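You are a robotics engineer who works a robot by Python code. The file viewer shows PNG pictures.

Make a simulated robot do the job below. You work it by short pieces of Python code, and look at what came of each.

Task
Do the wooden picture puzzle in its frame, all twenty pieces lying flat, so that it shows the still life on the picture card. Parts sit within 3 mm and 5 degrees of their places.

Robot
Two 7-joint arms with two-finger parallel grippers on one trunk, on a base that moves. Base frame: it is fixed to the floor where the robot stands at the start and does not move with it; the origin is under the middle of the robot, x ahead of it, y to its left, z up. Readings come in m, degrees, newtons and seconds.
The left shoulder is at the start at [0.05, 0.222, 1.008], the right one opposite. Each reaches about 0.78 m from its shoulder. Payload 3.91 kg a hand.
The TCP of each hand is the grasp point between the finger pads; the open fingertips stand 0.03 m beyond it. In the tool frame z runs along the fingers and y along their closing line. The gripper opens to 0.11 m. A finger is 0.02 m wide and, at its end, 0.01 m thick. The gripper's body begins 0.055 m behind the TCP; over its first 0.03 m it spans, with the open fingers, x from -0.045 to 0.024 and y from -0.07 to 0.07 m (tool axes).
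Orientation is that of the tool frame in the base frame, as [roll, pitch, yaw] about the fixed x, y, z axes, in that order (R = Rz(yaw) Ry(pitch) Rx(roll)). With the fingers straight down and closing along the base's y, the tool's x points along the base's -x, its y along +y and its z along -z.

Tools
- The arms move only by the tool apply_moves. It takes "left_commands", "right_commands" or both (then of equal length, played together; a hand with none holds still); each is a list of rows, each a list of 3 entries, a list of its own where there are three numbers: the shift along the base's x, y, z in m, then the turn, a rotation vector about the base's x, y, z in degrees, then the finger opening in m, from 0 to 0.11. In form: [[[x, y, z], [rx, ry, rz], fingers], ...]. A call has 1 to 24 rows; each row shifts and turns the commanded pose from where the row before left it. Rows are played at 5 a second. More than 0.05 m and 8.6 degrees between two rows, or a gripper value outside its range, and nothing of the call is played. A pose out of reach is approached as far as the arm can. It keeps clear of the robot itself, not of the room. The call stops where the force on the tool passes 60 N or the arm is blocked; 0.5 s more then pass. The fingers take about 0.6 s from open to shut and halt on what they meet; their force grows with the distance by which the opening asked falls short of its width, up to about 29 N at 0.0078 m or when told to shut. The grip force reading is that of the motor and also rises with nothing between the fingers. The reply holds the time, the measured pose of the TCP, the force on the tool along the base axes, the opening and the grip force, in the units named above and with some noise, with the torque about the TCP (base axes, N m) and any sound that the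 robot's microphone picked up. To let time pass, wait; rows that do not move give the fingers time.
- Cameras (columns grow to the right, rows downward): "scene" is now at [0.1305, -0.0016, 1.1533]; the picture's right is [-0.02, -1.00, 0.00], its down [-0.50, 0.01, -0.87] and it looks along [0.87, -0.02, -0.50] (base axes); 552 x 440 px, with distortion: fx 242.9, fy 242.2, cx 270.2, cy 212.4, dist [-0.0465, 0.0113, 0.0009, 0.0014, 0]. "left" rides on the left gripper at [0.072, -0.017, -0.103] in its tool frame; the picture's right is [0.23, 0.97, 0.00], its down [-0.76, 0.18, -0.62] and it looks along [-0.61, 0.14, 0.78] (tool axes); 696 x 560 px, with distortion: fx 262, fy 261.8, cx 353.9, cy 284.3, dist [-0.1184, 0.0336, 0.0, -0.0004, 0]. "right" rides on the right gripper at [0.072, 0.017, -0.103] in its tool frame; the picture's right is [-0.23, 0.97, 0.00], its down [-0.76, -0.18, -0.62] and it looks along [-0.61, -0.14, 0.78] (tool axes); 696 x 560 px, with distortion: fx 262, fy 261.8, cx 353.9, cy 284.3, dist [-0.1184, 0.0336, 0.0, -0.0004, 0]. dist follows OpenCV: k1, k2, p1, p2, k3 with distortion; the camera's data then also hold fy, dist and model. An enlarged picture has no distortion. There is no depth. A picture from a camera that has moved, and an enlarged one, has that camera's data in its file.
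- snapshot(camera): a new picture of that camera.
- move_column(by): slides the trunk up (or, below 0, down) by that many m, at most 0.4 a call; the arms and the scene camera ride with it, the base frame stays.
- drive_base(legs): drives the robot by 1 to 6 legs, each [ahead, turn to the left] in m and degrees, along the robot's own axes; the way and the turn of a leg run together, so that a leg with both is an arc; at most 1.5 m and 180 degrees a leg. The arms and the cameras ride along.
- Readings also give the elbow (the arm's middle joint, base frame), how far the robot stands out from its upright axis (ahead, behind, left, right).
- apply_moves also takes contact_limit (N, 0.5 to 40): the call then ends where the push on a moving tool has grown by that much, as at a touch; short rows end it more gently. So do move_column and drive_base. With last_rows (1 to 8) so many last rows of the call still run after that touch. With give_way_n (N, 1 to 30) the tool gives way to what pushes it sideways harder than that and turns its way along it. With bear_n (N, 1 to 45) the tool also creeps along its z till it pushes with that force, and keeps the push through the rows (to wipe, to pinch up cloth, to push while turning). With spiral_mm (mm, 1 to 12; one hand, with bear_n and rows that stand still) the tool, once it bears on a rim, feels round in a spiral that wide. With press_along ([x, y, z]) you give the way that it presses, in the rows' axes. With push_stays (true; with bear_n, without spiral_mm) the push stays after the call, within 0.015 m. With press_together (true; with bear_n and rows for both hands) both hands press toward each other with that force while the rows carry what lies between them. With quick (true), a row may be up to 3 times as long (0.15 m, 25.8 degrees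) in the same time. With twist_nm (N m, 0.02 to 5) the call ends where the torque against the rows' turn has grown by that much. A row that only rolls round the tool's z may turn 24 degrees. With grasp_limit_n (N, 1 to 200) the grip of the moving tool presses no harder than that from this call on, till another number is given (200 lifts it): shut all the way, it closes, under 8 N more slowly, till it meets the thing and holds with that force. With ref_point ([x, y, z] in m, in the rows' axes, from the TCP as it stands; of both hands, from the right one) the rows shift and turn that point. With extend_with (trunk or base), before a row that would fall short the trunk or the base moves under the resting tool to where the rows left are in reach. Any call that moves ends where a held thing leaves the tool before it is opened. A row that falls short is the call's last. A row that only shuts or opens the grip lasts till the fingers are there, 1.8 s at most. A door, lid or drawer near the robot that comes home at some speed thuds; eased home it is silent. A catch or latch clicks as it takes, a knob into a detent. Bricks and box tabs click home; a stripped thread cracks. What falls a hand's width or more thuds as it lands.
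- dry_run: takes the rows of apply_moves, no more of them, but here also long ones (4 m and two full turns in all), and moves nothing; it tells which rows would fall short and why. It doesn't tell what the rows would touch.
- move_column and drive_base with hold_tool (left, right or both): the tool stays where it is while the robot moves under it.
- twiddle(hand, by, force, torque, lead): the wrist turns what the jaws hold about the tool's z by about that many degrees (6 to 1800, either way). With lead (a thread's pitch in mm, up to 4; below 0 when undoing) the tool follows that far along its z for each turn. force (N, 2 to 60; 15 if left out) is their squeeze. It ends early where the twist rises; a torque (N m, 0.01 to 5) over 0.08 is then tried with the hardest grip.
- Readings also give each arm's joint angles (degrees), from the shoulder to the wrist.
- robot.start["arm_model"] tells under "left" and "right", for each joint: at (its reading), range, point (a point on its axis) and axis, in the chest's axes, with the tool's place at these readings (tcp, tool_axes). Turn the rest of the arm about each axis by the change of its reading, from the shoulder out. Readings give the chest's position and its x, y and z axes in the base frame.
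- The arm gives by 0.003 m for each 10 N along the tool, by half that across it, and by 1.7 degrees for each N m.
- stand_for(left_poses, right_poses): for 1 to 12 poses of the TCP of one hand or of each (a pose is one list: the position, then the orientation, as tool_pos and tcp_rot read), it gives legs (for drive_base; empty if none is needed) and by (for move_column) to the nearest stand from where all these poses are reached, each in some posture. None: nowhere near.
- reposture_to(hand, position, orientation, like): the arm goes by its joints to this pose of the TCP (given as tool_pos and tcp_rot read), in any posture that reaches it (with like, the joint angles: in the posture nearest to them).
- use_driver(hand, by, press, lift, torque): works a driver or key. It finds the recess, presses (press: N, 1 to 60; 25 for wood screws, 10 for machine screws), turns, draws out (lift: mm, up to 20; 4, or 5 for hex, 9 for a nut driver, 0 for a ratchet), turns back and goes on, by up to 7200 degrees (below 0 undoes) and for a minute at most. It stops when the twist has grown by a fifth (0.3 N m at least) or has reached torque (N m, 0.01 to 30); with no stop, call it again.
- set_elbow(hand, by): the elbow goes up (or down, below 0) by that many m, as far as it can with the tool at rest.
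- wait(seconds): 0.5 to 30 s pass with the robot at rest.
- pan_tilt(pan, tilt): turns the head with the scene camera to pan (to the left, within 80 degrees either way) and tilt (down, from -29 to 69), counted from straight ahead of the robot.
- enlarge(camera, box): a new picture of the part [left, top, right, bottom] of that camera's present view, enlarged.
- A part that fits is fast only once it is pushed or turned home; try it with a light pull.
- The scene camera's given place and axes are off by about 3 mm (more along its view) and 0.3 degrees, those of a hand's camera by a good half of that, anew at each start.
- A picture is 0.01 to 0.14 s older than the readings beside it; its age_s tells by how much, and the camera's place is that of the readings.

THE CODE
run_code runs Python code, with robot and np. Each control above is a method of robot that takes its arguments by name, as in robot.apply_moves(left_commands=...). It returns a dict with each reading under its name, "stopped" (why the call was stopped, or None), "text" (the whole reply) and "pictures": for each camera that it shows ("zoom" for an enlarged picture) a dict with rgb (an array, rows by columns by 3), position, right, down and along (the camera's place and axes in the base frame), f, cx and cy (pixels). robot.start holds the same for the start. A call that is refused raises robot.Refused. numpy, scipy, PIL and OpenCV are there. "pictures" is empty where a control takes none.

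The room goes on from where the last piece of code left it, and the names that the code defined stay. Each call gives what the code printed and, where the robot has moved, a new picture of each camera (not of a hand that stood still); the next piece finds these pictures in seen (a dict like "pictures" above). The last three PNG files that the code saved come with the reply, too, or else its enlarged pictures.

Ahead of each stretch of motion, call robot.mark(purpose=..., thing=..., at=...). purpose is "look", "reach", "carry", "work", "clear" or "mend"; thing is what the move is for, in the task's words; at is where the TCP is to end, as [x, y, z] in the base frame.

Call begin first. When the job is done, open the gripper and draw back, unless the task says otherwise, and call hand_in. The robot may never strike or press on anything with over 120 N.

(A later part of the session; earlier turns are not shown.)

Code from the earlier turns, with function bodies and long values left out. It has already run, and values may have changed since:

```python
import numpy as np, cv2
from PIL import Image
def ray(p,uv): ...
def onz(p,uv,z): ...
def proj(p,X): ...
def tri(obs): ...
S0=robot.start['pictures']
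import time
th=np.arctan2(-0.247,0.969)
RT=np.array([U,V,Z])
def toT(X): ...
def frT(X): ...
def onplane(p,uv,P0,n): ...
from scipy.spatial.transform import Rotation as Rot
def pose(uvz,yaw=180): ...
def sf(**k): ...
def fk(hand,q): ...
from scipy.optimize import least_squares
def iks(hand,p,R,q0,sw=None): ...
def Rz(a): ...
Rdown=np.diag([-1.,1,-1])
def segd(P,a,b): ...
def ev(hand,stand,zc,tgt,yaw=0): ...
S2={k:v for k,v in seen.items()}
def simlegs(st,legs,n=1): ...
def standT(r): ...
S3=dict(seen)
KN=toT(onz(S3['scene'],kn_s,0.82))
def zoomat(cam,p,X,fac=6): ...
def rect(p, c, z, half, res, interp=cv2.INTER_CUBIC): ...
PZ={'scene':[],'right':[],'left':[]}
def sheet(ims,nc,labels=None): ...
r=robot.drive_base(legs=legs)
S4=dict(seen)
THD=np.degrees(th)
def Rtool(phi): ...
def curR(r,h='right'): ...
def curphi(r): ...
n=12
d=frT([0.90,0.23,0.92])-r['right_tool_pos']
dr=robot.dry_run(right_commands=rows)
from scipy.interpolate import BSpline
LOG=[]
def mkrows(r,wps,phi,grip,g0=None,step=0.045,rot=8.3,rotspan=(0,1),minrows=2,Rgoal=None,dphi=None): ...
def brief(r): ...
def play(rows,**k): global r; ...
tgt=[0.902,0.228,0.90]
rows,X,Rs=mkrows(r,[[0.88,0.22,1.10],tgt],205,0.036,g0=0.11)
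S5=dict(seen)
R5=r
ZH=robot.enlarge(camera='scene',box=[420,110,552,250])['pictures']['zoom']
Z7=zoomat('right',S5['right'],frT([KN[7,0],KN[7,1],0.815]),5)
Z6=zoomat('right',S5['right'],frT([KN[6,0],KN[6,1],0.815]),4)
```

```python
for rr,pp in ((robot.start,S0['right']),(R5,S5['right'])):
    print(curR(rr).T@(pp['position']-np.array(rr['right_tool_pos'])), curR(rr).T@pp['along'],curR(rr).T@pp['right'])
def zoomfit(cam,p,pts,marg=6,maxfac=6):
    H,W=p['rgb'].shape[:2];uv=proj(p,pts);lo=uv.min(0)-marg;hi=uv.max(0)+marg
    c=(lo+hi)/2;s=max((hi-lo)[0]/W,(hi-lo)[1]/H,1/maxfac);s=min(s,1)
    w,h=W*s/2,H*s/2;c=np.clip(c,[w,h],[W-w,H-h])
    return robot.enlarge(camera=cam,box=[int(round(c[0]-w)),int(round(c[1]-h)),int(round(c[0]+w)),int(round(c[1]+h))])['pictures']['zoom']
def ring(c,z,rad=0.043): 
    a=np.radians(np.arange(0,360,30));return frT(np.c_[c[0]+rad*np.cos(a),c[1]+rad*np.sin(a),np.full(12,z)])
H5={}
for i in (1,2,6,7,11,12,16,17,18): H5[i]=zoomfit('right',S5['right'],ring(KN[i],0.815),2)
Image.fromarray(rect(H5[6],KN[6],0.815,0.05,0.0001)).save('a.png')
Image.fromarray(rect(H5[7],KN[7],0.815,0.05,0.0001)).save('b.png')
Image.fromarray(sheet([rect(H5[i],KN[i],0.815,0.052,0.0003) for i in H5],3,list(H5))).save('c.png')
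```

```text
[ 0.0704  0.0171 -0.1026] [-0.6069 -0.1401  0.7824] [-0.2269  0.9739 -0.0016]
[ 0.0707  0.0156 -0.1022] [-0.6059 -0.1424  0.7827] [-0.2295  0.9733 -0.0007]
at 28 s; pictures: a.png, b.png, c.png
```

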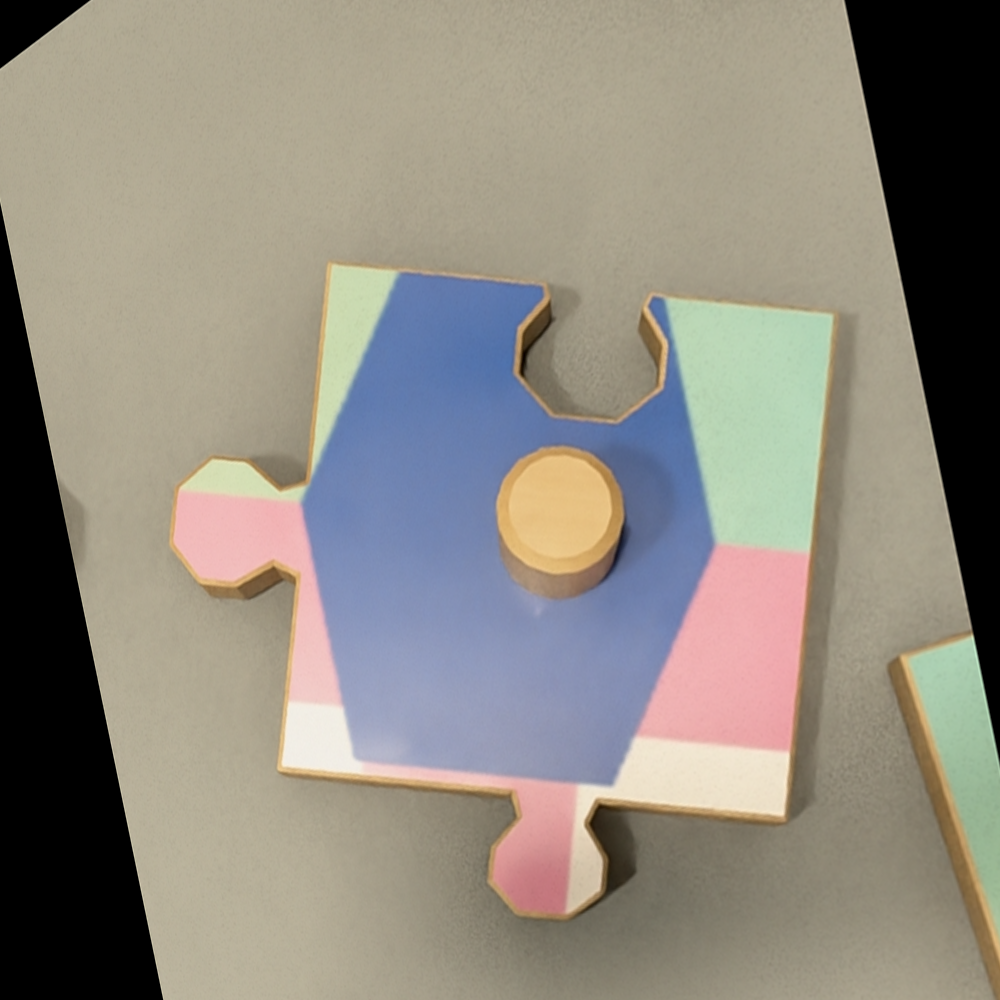

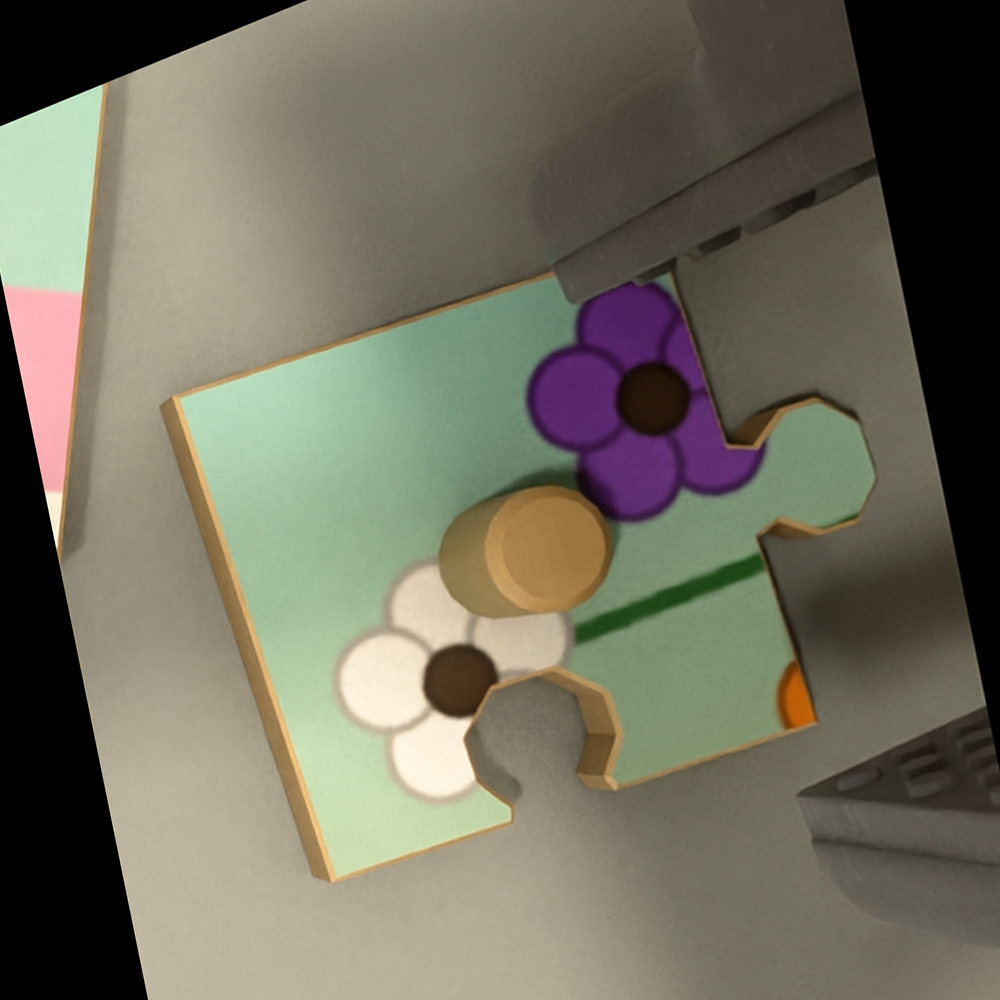

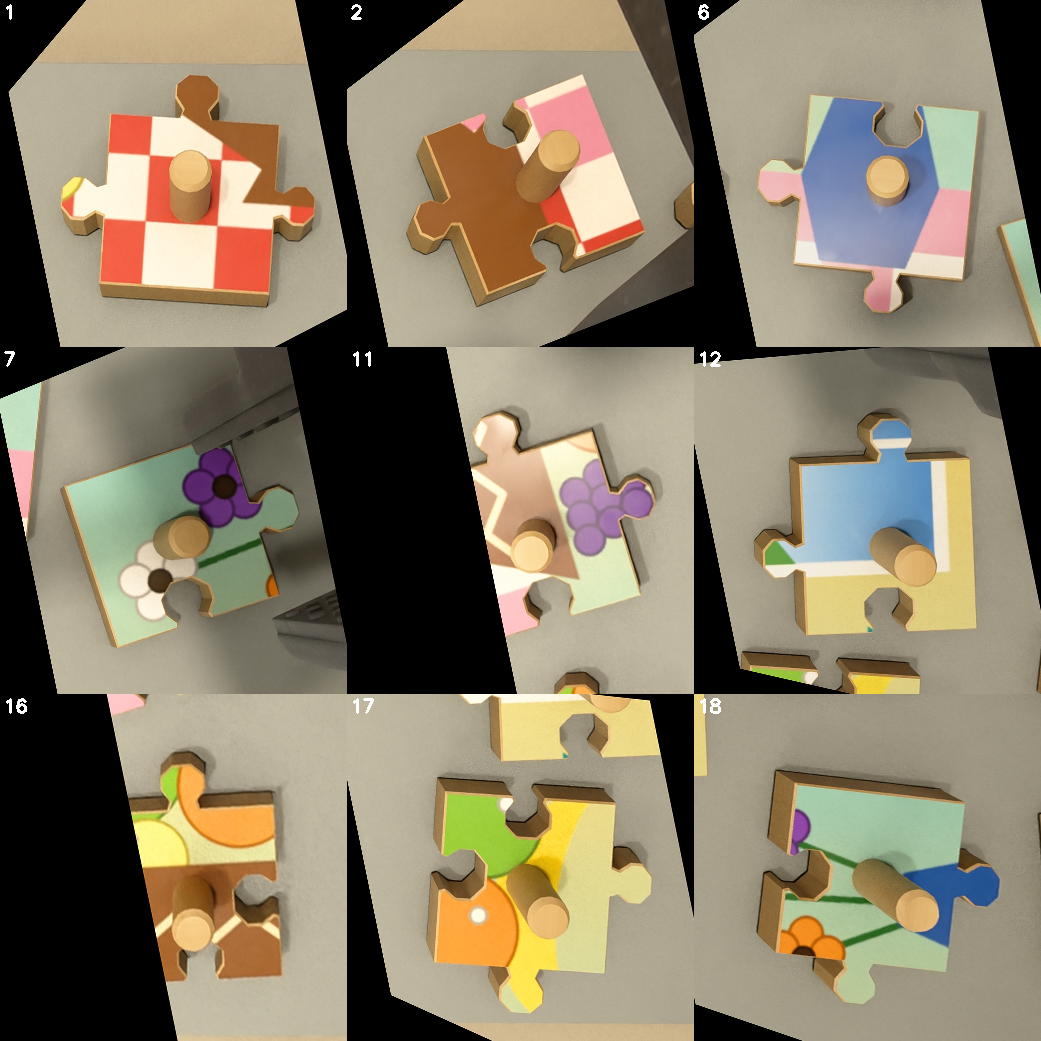

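```python
for pos,rot,pp in (([0.3101,-0.1424,1.289],[-180,0,-180],S2['right']),([1.3453,-0.4619,1.2897],[-179.9,0,-102.2],S3['right']),([1.0752,-0.5204,1.2891],[-180,-0.1,-49.4],S4['right'])):
    R=Rot.from_euler('xyz',rot,degrees=True).as_matrix();print(R.T@(pp['position']-pos),R.T@pp['along'],R.T@pp['right'])
GRID=[[19,12,9,0,7],[14,8,17,4,18],[15,10,16,11,6],[5,1,2,3,13]]
CELL={GRID[a][b]:(a,b) for a in range(4) for b in range(5)}
# right, top, left, bottom : +1 tab, -1 socket
FEAT={19:(-1,0,0,1),12:(-1,0,1,1),9:(1,0,1,-1),0:(1,0,-1,1),7:(0,0,-1,1),14:(1,-1,0,1),8:(1,-1,-1,1),17:(1,1,-1,-1),4:(-1,-1,-1,-1),18:(0,-1,1,1),
15:(1,-1,0,-1),10:(-1,-1,-1,-1),16:(-1,1,1,-1),11:(-1,1,1,1),6:(0,-1,1,1),5:(-1,1,0,0),1:(1,1,1,0),2:(-1,1,-1,0),3:(1,-1,1,0),13:(0,-1,-1,0)}
YAW0={19:92,12:-89,14:-90,8:-90,9:101,0:18,7:109,18:83,6:-5,13:90,3:1,2:112,1:-3,5:-90,15:108,10:179,16:1,11:-71,17:-93,4:175}
# rough centres from the scene sheet (pixels in 260 px tiles)
cs={0:(127,114),1:(130,133),2:(130,120),3:(125,118),4:(138,127),5:(123,134),6:(134,123),7:(120,127),8:(139,118),9:(131,135),10:(125,128),11:(133,128),12:(136,132),13:(131,137),14:(130,129),15:(135,133),16:(137,138),17:(127,128),18:(125,124),19:(127,123)}
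def R2(a): a=np.radians(a);return np.array([[np.cos(a),-np.sin(a)],[np.sin(a),np.cos(a)]])
# pose = 4x4 from piece/plane frame (mm-free, metres) to table axes
def mkpose(u,v,z,yaw):
    T=np.eye(4);T[:3,:3]=Rz(yaw);T[:3,3]=[u,v,z];return T
def app(T,P):
    P=np.array(P,float)
    if P.shape[-1]==2: P=np.concatenate([P,np.zeros(P.shape[:-1]+(1,))],-1)
    return P@T[:3,:3].T+T[:3,3]
def pj(p,T,P): 
    P=np.array(P,float);return proj(p,frT(app(T,P).reshape(-1,3))).reshape(P.shape[:-1]+(2,))
def gridxy(half,res):
    hx,hy=(half,half) if np.isscalar(half) else half
    nx=int(round(2*hx/res));ny=int(round(2*hy/res))
    return np.stack(np.meshgrid((np.arange(nx)-(nx-1)/2)*res,-(np.arange(ny)-(ny-1)/2)*res),-1)
def rectT(p,T,half,res,interp=cv2.INTER_CUBIC):
    uv=pj(p,T,gridxy(half,res)).astype(np.float32)
    return cv2.remap(p['rgb'],uv[...,0],uv[...,1],interp,borderMode=cv2.BORDER_CONSTANT)
HS=0.0252 # half side of the print
TAB0=np.array([0,4.2,5.7,2.3,2.3,5.7,9.3,12.3]);SOC0=np.array([0,5.6,7.6,3.5,1.8,5.0,9.6,13.0])
def outline(M):
    pts=[]
    for k in range(4):
        h=M['hs'];loc=[(h,-h)]
        f=M['feat'][k]
        if f:
            s,n,w,t,h1,h2,h3,h4=M['par'][k]/1000
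            half=[(0,n),(h1,n),(h2,w),(h3,w),(h4,t)]
            loc+=[(h+f*a,s-b) for a,b in half]+[(h+f*a,s+b) for a,b in half[::-1]]
        pts+=list(np.array(loc)@R2(90*k).T)
    return np.array(pts)
MOD={i:dict(feat=FEAT[i],hs=HS,par=[(TAB0 if f>0 else SOC0).copy() for f in FEAT[i]],knob=np.zeros(2)) for i in range(20)}
def drawpoly(im,P,res,col=(255,0,255),closed=True):
    h,w=im.shape[:2];q=np.c_[P[:,0]/res+(w-1)/2,-P[:,1]/res+(h-1)/2]
    cv2.polylines(im,[np.round(q*16).astype(np.int32)],closed,col,1,cv2.LINE_AA,4)
PS={i:mkpose(KN[i,0]+(cs[i][0]-129.5)*0.0004,KN[i,1]-(cs[i][1]-129.5)*0.0004,0.815,YAW0[i]) for i in range(20)}
def gsheet(fn,half=0.042,res=0.0003,draw=True):
    ims=[];lab=[]
    for row in GRID:
        for i in row:
            im=fn(i,half,res)
            if draw: drawpoly(im,outline(MOD[i]),res)
            ims.append(im);lab.append(i)
    return sheet(ims,5,lab)
Image.fromarray(gsheet(lambda i,h,s:rectT(PZ['scene'][i],PS[i],h,s))).save('a.png')
```

```text
[ 0.0716  0.0172 -0.101 ] [-0.6062 -0.1417  0.7826] [-0.2287  0.9734 -0.0008]
[ 0.0731  0.0156 -0.1011] [-0.6075 -0.1393  0.782 ] [-0.2265  0.974  -0.0024]
[ 0.073   0.0178 -0.102 ] [-0.6087 -0.1433  0.7803] [-0.2298  0.9733 -0.0004]
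at 28 s; pictures: a.png
```

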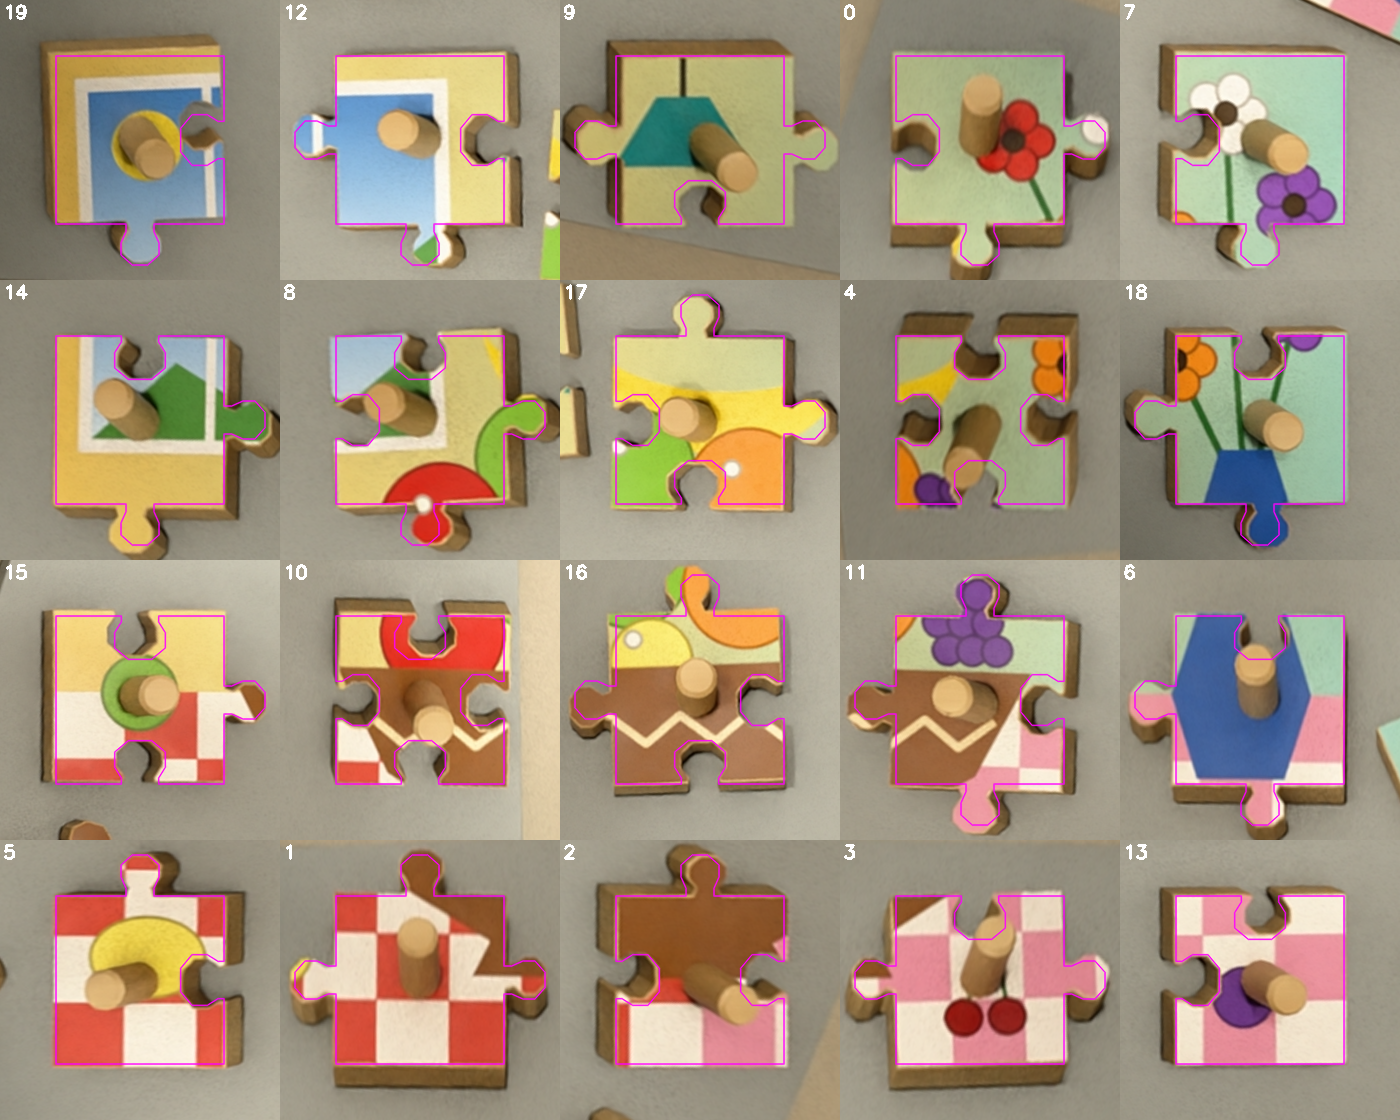

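```python
from scipy.ndimage import gaussian_filter1d
def lab(p):
    if 'lab' not in p: p['lab']=cv2.cvtColor(p['rgb'].astype(np.float32)/255,cv2.COLOR_RGB2LAB)
    return p['lab']
def back(p,T,uv):
    v=ray(p,uv)@RT.T;o=toT(p['position']);Ti=np.linalg.inv(T)
    o=app(Ti,o);v=v@Ti[:3,:3].T
    return (o-v*(o[2]/v[:,2])[:,None])[:,:2]
def samples(P,ds=0.0008,end=0.0005,closed=True):
    out=[]
    for j in range(len(P) if closed else len(P)-1):
        a,b=P[j],P[(j+1)%len(P)];L=np.linalg.norm(b-a)
        if L<2*end: continue
        t=(b-a)/L;n=max(1,int((L-2*end)/ds))
        for s in (np.arange(n)+.5)/n*(L-2*end)+end: out.append([j,*(a+t*s),t[1],-t[0]])
    return np.array(out)
def profiles(p,T,S,W,st=0.00004,tw=0.0003):
    d=np.arange(-W-0.0004,W+0.0006,st);n=S[:,3:5];t=np.c_[-n[:,1],n[:,0]]
    G=S[:,None,None,1:3]+n[:,None,None,:]*d[None,:,None,None]+t[:,None,None,:]*np.linspace(-tw,tw,5)[None,None,:,None]
    uv=pj(p,T,G).astype(np.float32);H,Wd=p['rgb'].shape[:2]
    ok=((uv[...,0]>1)&(uv[...,0]<Wd-2)&(uv[...,1]>1)&(uv[...,1]<H-2)).all((1,2))
    v=cv2.remap(lab(p),uv[...,0].reshape(len(S),-1),uv[...,1].reshape(len(S),-1),cv2.INTER_CUBIC).reshape(len(S),len(d),5,3).mean(2)
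    px=np.linalg.norm(uv[:,-1,2]-uv[:,0,2],axis=1)/(d[-1]-d[0])
    return d,v,ok,1/np.maximum(px,1)
def detect(p,T,P,W,vis=None,thr=7):
    S=samples(P)
    if vis is not None: S=S[vis(app(T,S[:,1:3]))]
    if len(S)==0: return np.zeros(0,int),np.zeros((0,2))
    d,v,ok,mpp=profiles(p,T,S,W);st=d[1]-d[0]
    sg=max(np.median(mpp)*0.6,0.00006)
    g=np.linalg.norm(gaussian_filter1d(v*[0.7,1,1],sg/st,axis=1,order=1),axis=2)/st*max(0.0003,2.5*np.median(mpp))
    J=[];Q=[];k=int(round(0.00022/st))
    for i in np.where(ok)[0]:
        gi=g[i];pk=np.where((gi[1:-1]>gi[:-2])&(gi[1:-1]>=gi[2:])&(gi[1:-1]>thr)&(np.abs(d[1:-1])<=W))[0]+1
        for m in pk:
            c=v[i,min(m+k,len(d)-1)];hue=np.degrees(np.arctan2(c[2],c[1]))
            if not(55<hue<100 and np.hypot(c[1],c[2])>12): continue
            if gi[m]<0.3*gi[max(0,m-8):m+8].max(): continue
            o=0.5*(gi[m-1]-gi[m+1])/(gi[m-1]-2*gi[m]+gi[m+1])
            J.append(int(S[i,0]));Q.append(S[i,1:3]+S[i,3:5]*(d[m]+o*st));break
    if not J: return np.zeros(0,int),np.zeros((0,2))
    return np.array(J),pj(p,T,np.array(Q))
def dpose(T,x):
    D=np.eye(4);D[:3,:3]=Rot.from_rotvec(np.radians([x[4],x[5],x[3]])).as_matrix();D[:3,3]=np.array(x[:3])/1000;return T@D
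def edgeres(P,J,q):
    a=P[J];b=P[(J+1)%len(P)];t=(b-a);t=t/np.linalg.norm(t,axis=1,keepdims=True)
    return ((q-a)[:,0]*t[:,1]-(q-a)[:,1]*t[:,0])*1000
def fitpiece(p,T,M,Ws=(0.002,0.001,0.0006),shape=False,sz=1e-3,stilt=1e-3,vis=None,shs=None):
    M=dict(M,par=[a.copy() for a in M['par']]);T0_=T.copy();ks=[k for k in range(4) if M['feat'][k]]
    x=np.zeros(6);pri=np.concatenate([(TAB0 if M['feat'][k]>0 else SOC0) for k in ks]);hs0=M['hs']
    for W in Ws:
        J,uv=detect(p,T,outline(M),W,vis)
        if len(J)<10: return T,M,dict(n=len(J),rms=9,inl=0,J=J,uv=uv)
        v=ray(p,uv)@RT.T;o=toT(p['position'])
        def setp(y):
            if shape:
                for n,k in enumerate(ks): M['par'][k]=y[6+8*n:14+8*n].copy()
            if shs: M['hs']=hs0+y[-1]/1000
        def f(y,raw=False):
            setp(y);Ti=np.linalg.inv(dpose(T0_,y[:6]));oo=app(Ti,o);vv=v@Ti[:3,:3].T
            e=edgeres(outline(M),J,(oo-vv*(oo[2]/vv[:,2])[:,None])[:,:2])
            if raw: return e
            c=max(W*1000/6,0.08);e=np.sign(e)*np.sqrt(np.log1p((e/c)**2))*c/0.1
            ex=[y[2]/sz,y[4]/stilt,y[5]/stilt]
            if shape: ex+=list((y[6:6+8*len(ks)]-pri)/np.tile([4,.6,.6,.5,.5,.6,.7,.8],len(ks)))
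            if shs: ex+=[y[-1]/shs]
            return np.r_[e,ex]
        y=np.r_[x,np.concatenate([M['par'][k] for k in ks]) if shape else [],[(M['hs']-hs0)*1000] if shs else []]
        s=least_squares(f,y,x_scale='jac',max_nfev=40);x=s.x[:6];e=f(s.x,True);T=dpose(T0_,x)
    inl=np.abs(e)<0.2
    return T,M,dict(n=len(J),inl=int(inl.sum()),rms=float(np.sqrt(np.mean(e[inl]**2))) if inl.any() else 9,J=J,uv=uv,e=e,x=x)
def yawof(T): return np.degrees(np.arctan2(T[1,0],T[0,0]))
def tiltof(T): return np.degrees(T[:2,2])
def knobvis(p,T,hk=0.019,rk=0.0072):
    o=toT(p['position']);c=T[:3,3]
    def vis(X):
        ok=np.ones(len(X),bool)
        for h in np.linspace(0,hk,8):
            Y=X+(o-X)*(h/(o[2]-X[:,2]))[:,None];ok&=np.linalg.norm(Y[:,:2]-c[:2],axis=1)>rk
        return ok
    return vis
def show(p,T,M,info=None,half=0.042,res=0.00012):
    im=rectT(p,T,half,res);drawpoly(im,outline(M),res)
    if info is not None and len(info['uv']):
        q=back(p,T,info['uv']);h=im.shape[0]
        for a,e in zip(q,info['e']): cv2.circle(im,(int(round(a[0]/res+(h-1)/2)),int(round(-a[1]/res+(h-1)/2))),1,(0,255,0) if abs(e)<0.2 else (255,0,0),-1)
    return im
t0=time.time();PSf={}
for i in range(20):
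    p=PZ['scene'][i]
    T,M,inf=fitpiece(p,PS[i],MOD[i],Ws=(0.003,0.002,0.0012,0.001),shape=True,vis=knobvis(p,PS[i]),shs=1)
    PSf[i]=(T,M);print(i,T[:2,3],'%.1f'%yawof(T),'hs %.2f'%(M['hs']*1000),inf['n'],inf['inl'],[round(a[0],1) for a in M['par']])
print(time.time()-t0)
ims=[show(PZ['scene'][i],*PSf[i],res=0.0003) for row in GRID for i in row]
Image.fromarray(sheet(ims,5,sum(GRID,[]))).save('a.png')
```

```text
0 [0.7304 0.3432] 18.0 hs 25.78 203 184 [np.float64(0.5), np.float64(0.0), np.float64(2.2), np.float64(-1.7)]
1 [0.8288 0.3494] -3.7 hs 25.67 220 164 [np.float64(1.4), np.float64(0.1), np.float64(2.2), np.float64(0.0)]
2 [0.9239 0.3513] 111.9 hs 25.31 209 189 [np.float64(2.1), np.float64(-1.4), np.float64(-1.9), np.float64(0.0)]
3 [1.0094 0.3482] 3.1 hs 25.58 209 179 [np.float64(-0.1), np.float64(-0.3), np.float64(-1.5), np.float64(0.0)]
4 [1.0997 0.3474] 174.8 hs 25.60 238 199 [np.float64(0.7), np.float64(1.7), np.float64(-0.8), np.float64(-2.6)]
5 [0.7379 0.2594] -90.7 hs 25.66 181 131 [np.float64(-0.4), np.float64(0.0), np.float64(0.0), np.float64(0.0)]
6 [0.8285 0.2586] -5.5 hs 25.68 197 177 [np.float64(0.0), np.float64(0.2), np.float64(3.0), np.float64(2.1)]
7 [0.8957 0.2308] 108.0 hs 25.77 171 139 [np.float64(0.0), np.float64(0.0), np.float64(-1.3), np.float64(-1.4)]
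8 [1.0092 0.2577] -87.3 hs 25.81 198 153 [np.float64(-0.1), np.float64(-2.3), np.float64(0.6), np.float64(2.3)]
9 [1.1129 0.2602] 101.2 hs 25.69 234 217 [np.float64(-2.1), np.float64(0.0), np.float64(0.4), np.float64(-2.0)]
10 [0.7187 0.1651] 177.6 hs 25.67 269 197 [np.float64(-2.2), np.float64(-2.7), np.float64(2.0), np.float64(0.5)]
11 [0.8124 0.1611] -73.3 hs 25.66 269 184 [np.float64(-1.3), np.float64(2.5), np.float64(0.9), np.float64(0.2)]
12 [0.9358 0.1405] -87.6 hs 25.69 227 199 [np.float64(-0.5), np.float64(0.0), np.float64(-2.4), np.float64(1.8)]
13 [1.0091 0.1675] 90.6 hs 25.50 212 193 [np.float64(0.0), np.float64(-2.3), np.float64(0.1), np.float64(0.0)]
14 [1.0993 0.167 ] -91.0 hs 25.67 234 205 [np.float64(0.0), np.float64(-0.2), np.float64(0.0), np.float64(-2.2)]
15 [0.7494 0.0747] 107.8 hs 25.64 285 253 [np.float64(-2.2), np.float64(2.3), np.float64(0.0), np.float64(0.1)]
16 [0.8278 0.078 ] 2.9 hs 25.55 285 214 [np.float64(-2.2), np.float64(-0.2), np.float64(2.0), np.float64(1.5)]
17 [0.9183 0.0773] -93.7 hs 25.66 287 242 [np.float64(1.1), np.float64(1.8), np.float64(0.4), np.float64(-1.4)]
18 [1.012  0.0852] 83.0 hs 25.43 134 89 [np.float64(0.0), np.float64(1.2), np.float64(-0.8), np.float64(-1.2)]
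19 [1.0989 0.0767] 94.4 hs 25.64 166 150 [np.float64(-6.8), np.float64(0.0), np.float64(0.0), np.float64(0.0)]
23.05713701248169
at 28 s; pictures: a.png
```

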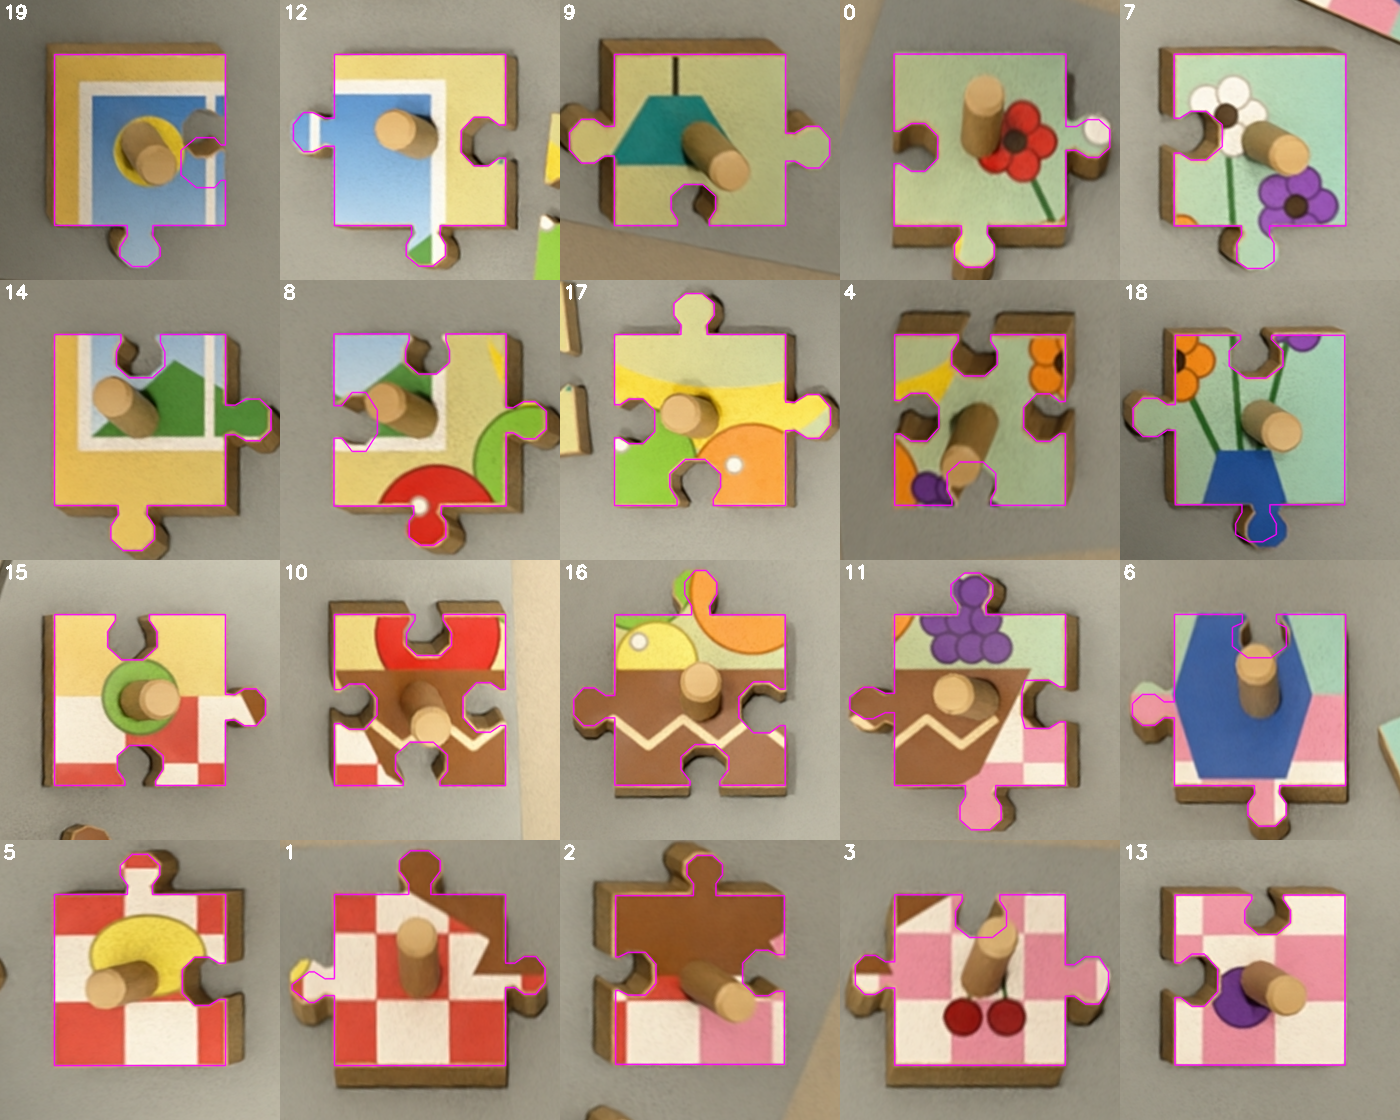

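```python
off={i:[a[0] for a in PSf[i][1]['par']] for i in range(20)}
off[19][0]=2.4;off[8][2]=0;off[18][3]=1.5;off[6][1]=-1.5;off[1][2]=0.4;off[11][0]=-2.6;off[3][2]=-2.0
def mate(i,k):
    a,b=CELL[i];a+=(0,-1,0,1)[k];b+=(1,0,-1,0)[k];return GRID[a][b],(k+2)%4
for i in range(20):
    for k in range(4):
        if FEAT[i][k]:
            j,l=mate(i,k);assert FEAT[j][l]==-FEAT[i][k]
            MOD[i]['par'][k][0]=(off[i][k]-off[j][l])/2
            if abs(off[i][k]+off[j][l])>0.8 and i<j: print('differ',i,k,j,off[i][k],off[j][l])
def topmask(M,half,res,grow=0):
    G=gridxy(half,res);m=np.zeros(G.shape[:2],np.uint8);P=outline(M);h,w=m.shape
    cv2.fillPoly(m,[np.round(np.c_[P[:,0]/res+(w-1)/2,-P[:,1]/res+(h-1)/2]*16).astype(np.int32)],1,cv2.LINE_8,4)
    if grow: m=cv2.dilate(m,np.ones((2*grow+1,)*2,np.uint8))
    return m
def mktempl(p,T,M,res=0.0004,vis=None):
    im=rectT(p,T,0.042,res/2);im=cv2.resize(im,None,fx=.5,fy=.5,interpolation=cv2.INTER_AREA)
    m=topmask(M,0.042,res,1);G=gridxy(0.042,res).reshape(-1,2)
    m&=(vis or knobvis(p,T))(app(T,G)).reshape(m.shape)&(im.sum(2)>0)
    return im,m
def feat(im):
    L=cv2.cvtColor(im.astype(np.float32)/255,cv2.COLOR_RGB2LAB)
    return (cv2.GaussianBlur(L,(0,0),0.8)-cv2.GaussianBlur(L,(0,0),5))*np.float32([0.6,1,1])
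def match(p,T,tp,rng=0.008,yaws=np.arange(-3,3.1,1),vis=None,res=0.0004):
    im,m=tp;G=gridxy(0.042,res).reshape(-1,2)
    m=m&(vis or knobvis(p,T))(app(T,G)).reshape(m.shape)
    m3=np.repeat(m[...,None],3,2).astype(np.float32);ft=feat(im)*m3;best=(-9,)
    for a in yaws:
        Ta=dpose(T,[0,0,0,a,0,0]);I=rectT(p,Ta,0.042+rng,res/2,cv2.INTER_LINEAR);I=feat(cv2.resize(I,None,fx=.5,fy=.5,interpolation=cv2.INTER_AREA))
        c=cv2.matchTemplate(I,ft,cv2.TM_CCORR)/np.sqrt(np.maximum(cv2.matchTemplate(I*I,m3,cv2.TM_CCORR),1)*(ft*ft).sum())
        _,s,_,l=cv2.minMaxLoc(c);o=(c.shape[0]-1)/2
        if s>best[0]: best=(s,dpose(Ta,[(l[0]-o)*res*1000,-(l[1]-o)*res*1000,0,0,0,0]))
    return best[1],best[0]
TP={i:mktempl(PZ['scene'][i],PSf[i][0],MOD[i]) for i in range(20)}
XH=dict(t=np.array([0.0721,0.017,-0.1025]),R=None)
Rm=np.array([[-0.2283,0.9736,-0.001],[0,0,0],[-0.607,-0.1415,0.782]]);Rm[1]=np.cross(Rm[2],Rm[0]);XH['R']=Rot.from_matrix(Rm.T).as_matrix()
def kin(p,pos,rot):
    R=Rot.from_euler('xyz',rot,degrees=True).as_matrix();Rc=R@XH['R']
    p.update(position=np.array(pos)+R@XH['t'],right=Rc[:,0],down=Rc[:,1],along=Rc[:,2],tcp=(np.array(pos),np.array(rot)));return p
for p in H5.values(): kin(p,R5['right_tool_pos'],R5['right_tcp_rot'])
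kin(S5['right'],R5['right_tool_pos'],R5['right_tcp_rot'])
for p in PZ['right']:
    if p: kin(p,[1.3453,-0.4619,1.2897],[-179.9,0,-102.2])
PH={};PR={};ims=[]
for i in (1,2,6,7,12,17,18):
    p=H5[i];T,s=match(p,PSf[i][0],TP[i])
    T,M,inf=fitpiece(p,T,MOD[i],Ws=(0.0015,0.001,0.0006,0.0004),shape=True,vis=knobvis(p,T),shs=1);PH[i]=(T,M,inf)
    print(i,'%.2f'%s,(T[:2,3]-PSf[i][0][:2,3])*1000,'dyaw %.2f'%(yawof(T)-yawof(PSf[i][0])),'hs %.2f'%(M['hs']*1000),inf['n'],inf['inl'],'%.3f'%inf['rms'])
    for k in range(4):
        if M['feat'][k]: print('    ',M['feat'][k],np.round(M['par'][k],2))
    ims.append(show(p,T,M,inf,res=0.0002))
    p=PZ['right'][i];T,s=match(p,PSf[i][0],TP[i],rng=0.012);T,M,inf=fitpiece(p,T,MOD[i],Ws=(0.0015,0.001,0.001),shape=True,vis=knobvis(p,T),shs=1);PR[i]=T
Image.fromarray(sheet(ims[:6],3)).save('a.png')
def sim2(A,B):
    a=A[:,0]+1j*A[:,1];b=B[:,0]+1j*B[:,1];a0=a-a.mean();b0=b-b.mean();k=(a0.conj()@b0)/(a0.conj()@a0)
    return abs(k),np.degrees(np.angle(k)),np.round((b0-k*a0)*1000,2)
A=np.array([PH[i][0][:2,3] for i in PH])
print(sim2(A,np.array([PR[i][:2,3] for i in PH])));print(sim2(A,np.array([PSf[i][0][:2,3] for i in PH])))
```

```text
differ 0 0 7 0.4582316666412324 -1.3152821186834616
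differ 11 2 16 0.9016374413133423 -2.1975508633723377
differ 16 1 17 -0.2311382850399473 -1.449167073697034
1 0.95 [ 2.7861 -6.3239] dyaw 0.11 hs 25.23 292 287 0.049
     1 [ 1.52  3.37  5.41  2.43  3.01  6.22  9.3  12.06]
     1 [-0.19  3.71  6.1   2.75  3.31  6.65 10.17 13.17]
     1 [ 0.4   3.63  5.77  2.7   3.03  6.34 10.16 13.11]
2 0.94 [ 2.4105 -6.5081] dyaw -0.13 hs 25.23 291 287 0.029
     -1 [ 1.61  5.11  7.2   3.24  1.2   4.24  8.64 12.37]
     1 [-1.34  3.34  5.45  2.41  2.94  6.34  9.26 12.03]
     -1 [-1.53  4.97  7.04  3.13  1.2   4.    8.4  12.03]
6 0.90 [ 2.6793 -5.6216] dyaw -0.05 hs 25.27 272 269 0.029
     -1 [-1.48  5.36  7.6   3.35  1.33  4.5   9.09 13.09]
     1 [ 3.02  4.3   4.27  1.71  2.3   5.7   9.46 13.03]
     1 [ 2.26  3.33  5.43  2.48  2.92  6.16  9.16 11.94]
7 0.91 [ 2.4449 -5.6256] dyaw 0.22 hs 25.29 238 235 0.043
     -1 [-1.21  5.46  7.74  3.47  1.42  4.62  9.34 13.46]
     1 [-1.16  4.17  6.14  2.91  3.09  6.92 10.16 13.32]
12 0.91 [ 2.3623 -5.3715] dyaw -0.03 hs 25.35 283 279 0.040
     -1 [-0.43  5.67  7.67  3.52  1.76  4.69  9.39 13.26]
     1 [-2.24  3.64  5.82  2.61  3.05  6.49  9.72 12.71]
     1 [ 2.21  3.35  5.48  2.47  2.88  6.15  9.19 11.97]
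17 0.91 [ 2.4099 -5.366 ] dyaw 0.01 hs 25.34 313 308 0.032
     1 [ 1.05  3.81  6.19  2.7   3.31  6.7  10.24 13.43]
     1 [ 1.91  3.42  5.62  2.48  2.99  6.26  9.37 12.27]
     -1 [ 0.52  5.04  7.01  3.16  1.29  4.11  8.45 12.1 ]
     -1 [-1.37  5.44  7.77  3.42  1.45  4.64  9.5  13.55]
18 0.93 [ 2.134  -5.2193] dyaw 0.53 hs 25.36 223 222 0.039
     -1 [ 1.1   5.47  7.81  3.42  1.42  4.59  9.42 13.37]
     1 [-1.05  3.41  5.64  2.44  3.02  6.22  9.53 12.46]
     1 [ 1.51  3.59  5.95  2.3   3.13  6.43  9.3  12.3 ]
(np.float64(0.9968962440537948), np.float64(-0.044699262500114), array([-0.15-0.16j,  0.24+0.42j, -0.01-0.16j,  0.16-0.24j,  0.04-0.07j, -0.13+0.09j, -0.15+0.12j]))
(np.float64(1.003862765730357), np.float64(0.006122544869268982), array([-0.01+0.09j, -0.  +0.26j,  0.09-0.26j,  0.06-0.16j, -0.02-0.07j, -0.01+0.17j, -0.09-0.02j]))
at 28 s; pictures: a.png
```

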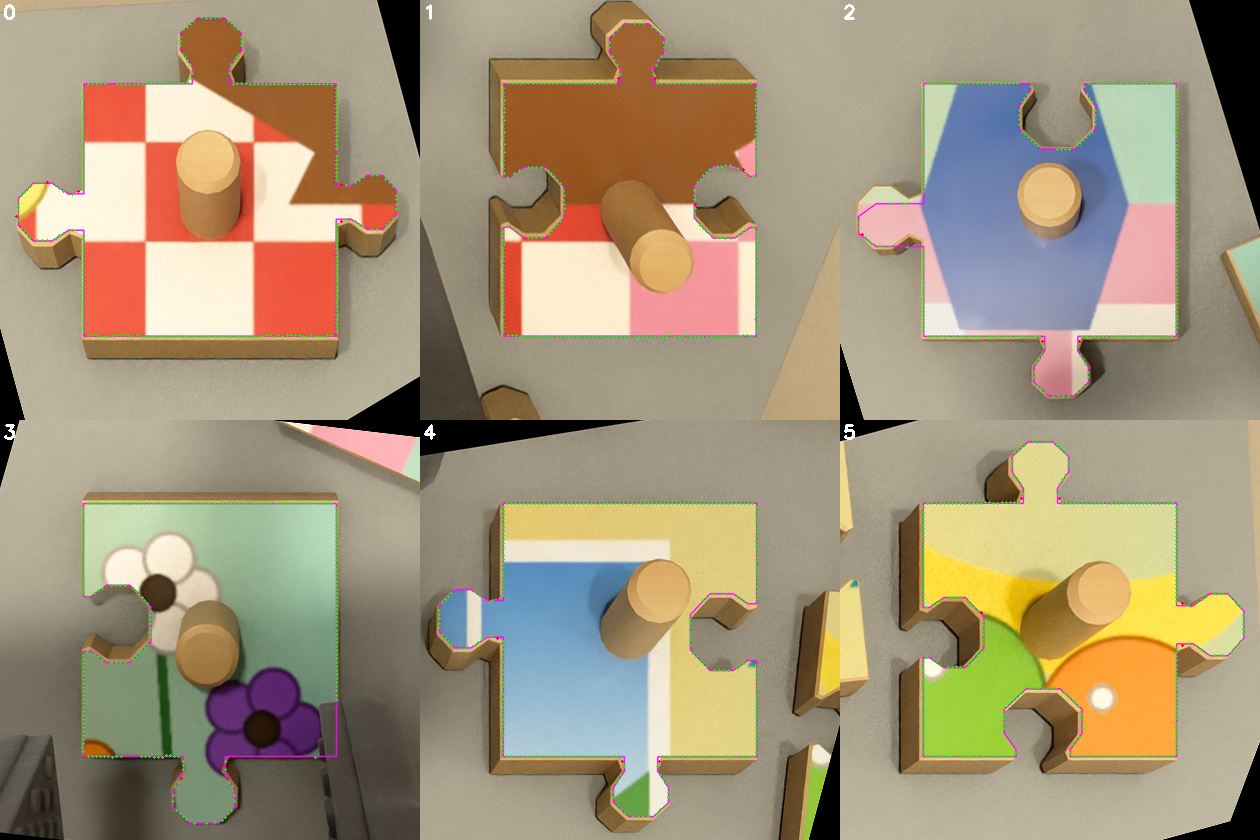

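```python
import json
def loadpic(n):
    d=json.load(open('pics/%s.json'%n));d={k:(np.array(v) if isinstance(v,list) else v) for k,v in d.items()};d['rgb']=np.array(Image.open('pics/%s.png'%n).convert('RGB'));return d
def intool(p): 
    q=dict(p);q.update(position=XH['t'].copy(),right=XH['R'][:,0],down=XH['R'][:,1],along=XH['R'][:,2]);return q
A9=loadpic('009_zoom')
ZFa=robot.enlarge(camera='right',box=[255,205,371,298])['pictures']['zoom'];ZFb=robot.enlarge(camera='right',box=[345,185,461,278])['pictures']['zoom']
ims=[]
for p,w,s in ((A9,0.11,-1),(PZ['right'][5],0.11,1),(ZFa,0.0367,-1),(ZFb,0.0367,1)):
    q=intool(p);im=p['rgb'].copy();im=(255*(im/255.)**0.6).astype(np.uint8)
    uv=proj(q,[[x,s*w/2,0.03] for x in (0.01,0,-0.01)]);print(uv.ravel())
    for a in uv: cv2.drawMarker(im,tuple(int(round(b)) for b in a),(255,0,0),cv2.MARKER_CROSS,10,1)
    ims.append(im)
Image.fromarray(sheet(ims,2)).save('a.png')
```

```text
[603.7996 110.1657 619.1334 138.9796 633.3297 165.6559]
[277.8655 290.6633 277.9033 386.1594 277.938  473.8261]
[381.1745 174.9756 412.6523 263.6733 441.7185 345.5754]
[217.2056 215.2426 233.9284 309.4709 249.3265 396.2352]
at 28 s; pictures: a.png
```

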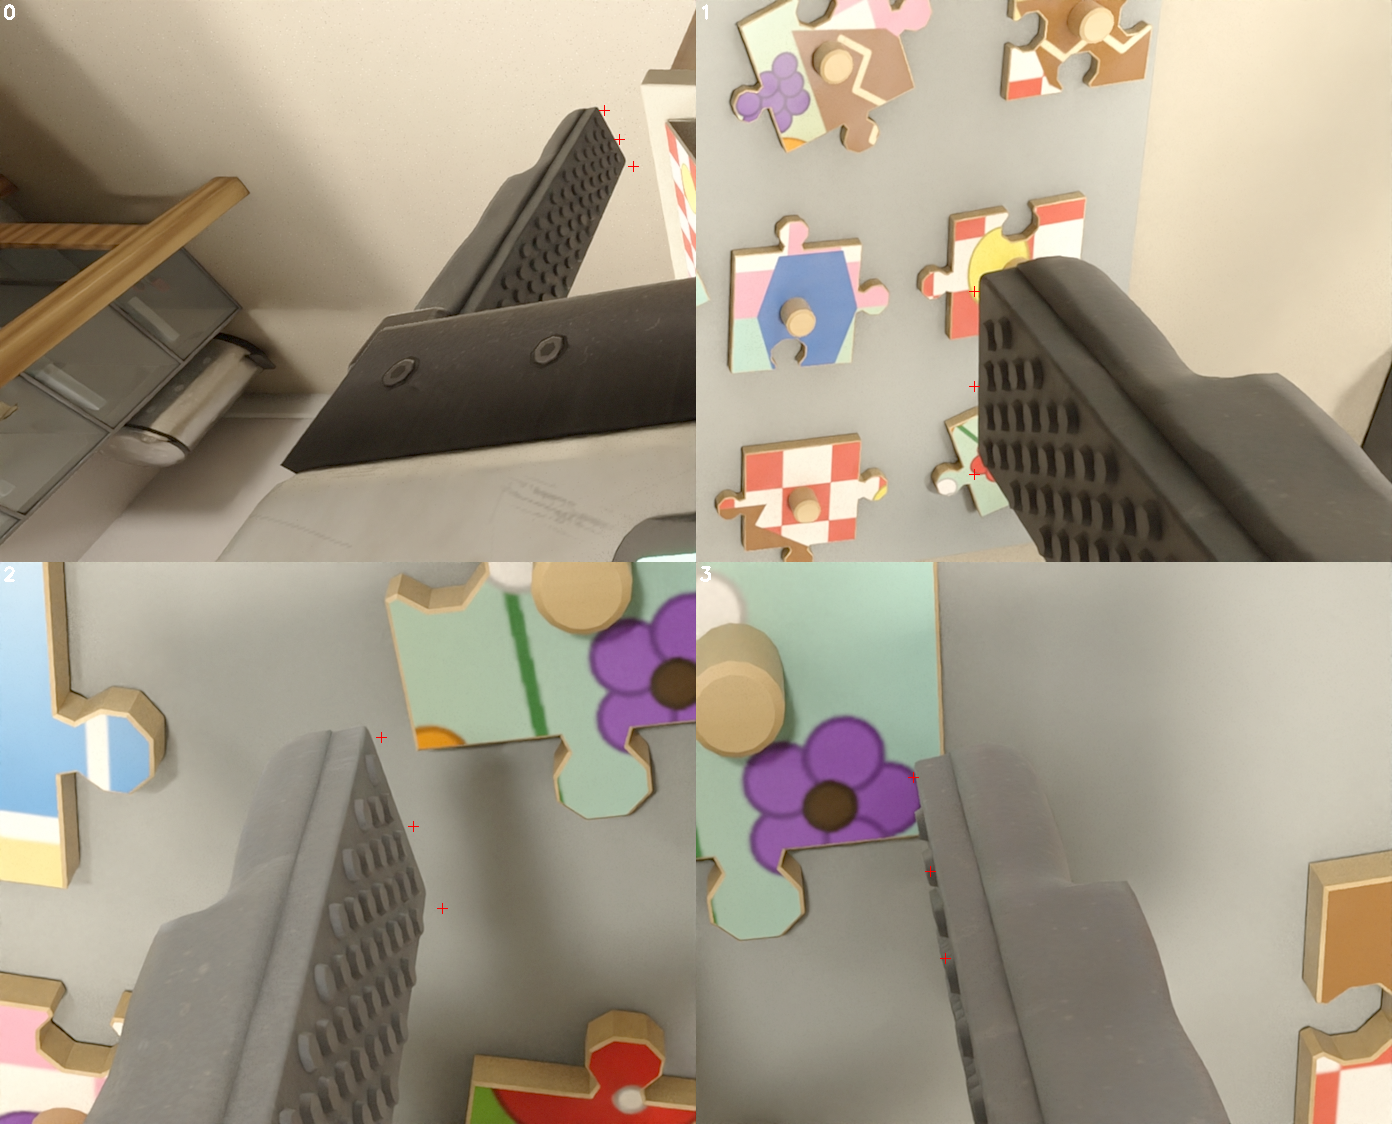

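```python
obs=[(A9,0.11,-1,1,(597,107)),(A9,0.11,-1,-1,(626,160)),(PZ['right'][5],0.11,1,1,(284,277)),(PZ['right'][5],0.11,1,-1,(284,457)),(ZFa,0.0367,-1,1,(364,165)),(ZFa,0.0367,-1,-1,(426,331)),(ZFb,0.0367,1,1,(219,201))]
def f(x):
    e=[]
    for p,w,s,a,uv in obs:
        q=intool(p);q['position']=q['position']+x[:3]/1000
        e+=list((proj(q,[a*x[4]/1000,s*(w/2+x[3]/1000),0.03])[0]-uv)/q['f']*1500)
    return np.array(e)
s=least_squares(f,[0,0,0,0.5,10]);print(s.x,np.round(s.fun,1),np.sqrt(np.diag(np.linalg.inv(s.jac.T@s.jac)))*2)
DXF=s.x[:3]/1000
TA=np.array([3.35,5.43,2.45,2.92,6.2,9.2,11.97]);TB=np.array([3.8,6.17,2.78,3.3,6.75,10.2,13.35])
SA=np.array([5.0,7.03,3.14,1.22,4.1,8.45,12.05]);SB=np.array([5.46,7.78,3.44,1.43,4.62,9.42,13.45])
def outline(M):
    pts=[]
    for k in range(4):
        h=M['hs'];loc=[(h,-h)];f=M['feat'][k]
        if f:
            s,lam=M['par'][k];s/=1000
            n,w,t,h1,h2,h3,h4=((TA+lam*(TB-TA)) if f>0 else (SA+lam*(SB-SA)))/1000
            half=[(0,n),(h1,n),(h2,w),(h3,w),(h4,t)]
            loc+=[(h+f*a,s-b) for a,b in half]+[(h+f*a,s+b) for a,b in half[::-1]]
        pts+=list(np.array(loc)@R2(90*k).T)
    return np.array(pts)
for i in range(20): MOD[i]['par']=[np.array([a[0],0.5]) for a in MOD[i]['par']]
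def fitpiece(p,T,M,Ws=(0.0015,0.001,0.0006,0.0004),shape=False,sz=1e-3,stilt=1e-3,vis=None,shs=None):
    M=dict(M,par=[a.copy() for a in M['par']]);T0_=T.copy();ks=[k for k in range(4) if M['feat'][k]]
    x=np.zeros(6);pri=np.concatenate([M['par'][k] for k in ks]);hs0=M['hs']
    for W in Ws:
        J,uv=detect(p,T,outline(M),W,vis)
        if len(J)<10: return T,M,dict(n=len(J),rms=9,inl=0,J=J,uv=uv,e=np.ones(len(J)),x=x,cov=np.eye(6)*100)
        v=ray(p,uv)@RT.T;o=toT(p['position'])
        def f(y,raw=False):
            if shape:
                for n,k in enumerate(ks): M['par'][k]=y[6+2*n:8+2*n].copy()
            if shs: M['hs']=hs0+y[-1]/1000
            Ti=np.linalg.inv(dpose(T0_,y[:6]));oo=app(Ti,o);vv=v@Ti[:3,:3].T
            e=edgeres(outline(M),J,(oo-vv*(oo[2]/vv[:,2])[:,None])[:,:2])
            if raw: return e
            c=max(W*1000/6,0.08);e=np.sign(e)*np.sqrt(np.log1p((e/c)**2))*c/0.1
            ex=[y[0]/20,y[1]/20,y[3]/20,y[2]/sz,y[4]/stilt,y[5]/stilt]
            if shape: ex+=list((y[6:6+2*len(ks)]-pri)/np.tile([1.,.5],len(ks)))
            if shs: ex+=[y[-1]/shs]
            return np.r_[e,ex]
        y=np.r_[x,np.concatenate([M['par'][k] for k in ks]) if shape else [],[(M['hs']-hs0)*1000] if shs else []]
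        s=least_squares(f,y,x_scale='jac',max_nfev=30);x=s.x[:6];e=f(s.x,True);T=dpose(T0_,x)
    inl=np.abs(e)<0.2
    return T,M,dict(n=len(J),inl=int(inl.sum()),rms=float(np.sqrt(np.mean(e[inl]**2))) if inl.any() else 9,J=J,uv=uv,e=e,x=x,cov=np.linalg.inv(s.jac.T@s.jac)[:6,:6])
XH['t']=XH['t']+DXF*[1,1,0.7]
for p in list(H5.values())+[S5['right']]: kin(p,R5['right_tool_pos'],R5['right_tcp_rot'])
def setshape(i,M):
    MOD[i]=dict(M)
    for k in range(4):
        if M['feat'][k]:
            j,l=mate(i,k)
            if not MOD[j].get('fine'): MOD[j]['par'][l]=M['par'][k]*[-1,1]
    MOD[i]['fine']=True
PM={}
for i in (1,2,6,7,12,17,18):
    p=H5[i];T,sc_=match(p,PH[i][0],TP[i]);T,M,inf=fitpiece(p,T,MOD[i],shape=True,vis=knobvis(p,T),sz=3)
    T,M,inf=fitpiece(p,T,M,Ws=(0.0006,0.0004),shape=True,vis=knobvis(p,T),sz=3);PM[i]=T
    print(i,T[:3,3],'%.2f'%yawof(T),inf['n'],inf['inl'],'%.3f'%inf['rms'],np.round(M['par'],2).tolist());setshape(i,M)
```

```text
[-2.1072  0.3139  0.7282  0.6677  9.559 ] [ 0.4  0.4  0.6  2.9  0.  -1.1 -0.4 -2.3  0.9  0.2 -1.2  0.1 -0.2  0.2] [0.3    0.093  0.5547 0.1837 0.0921]
1 [0.8334 0.3441 0.8147] -3.58 289 281 0.048 [[1.52, 0.03], [-0.19, 0.88], [0.43, 0.78], [0.0, 0.5]]
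2 [0.9279 0.3458 0.8147] 111.75 293 289 0.033 [[1.6, 0.22], [-1.34, 0.02], [-1.52, -0.03], [0.0, 0.5]]
6 [0.833 0.254 0.815] -5.57 285 281 0.026 [[0.0, 0.5], [-1.47, 0.71], [1.29, 0.75], [2.25, -0.04]]
7 [0.8997 0.2263 0.8151] 108.24 233 231 0.043 [[0.0, 0.5], [0.0, 0.5], [-1.2, 0.95], [-1.16, 0.97]]
12 [0.9393 0.1368 0.8156] -87.65 288 284 0.043 [[-0.42, 0.84], [0.0, 0.5], [-2.22, 0.49], [2.2, -0.02]]
17 [0.922  0.0739 0.8155] -93.74 312 307 0.035 [[1.04, 0.99], [1.91, 0.17], [0.53, -0.04], [-1.37, 0.99]]
18 [1.0148 0.0819 0.8156] 83.48 225 223 0.041 [[0.0, 0.5], [1.1, 0.92], [-1.0, 0.29], [1.49, 0.65]]
at 28 s; pictures: none, as the robot has not moved
```

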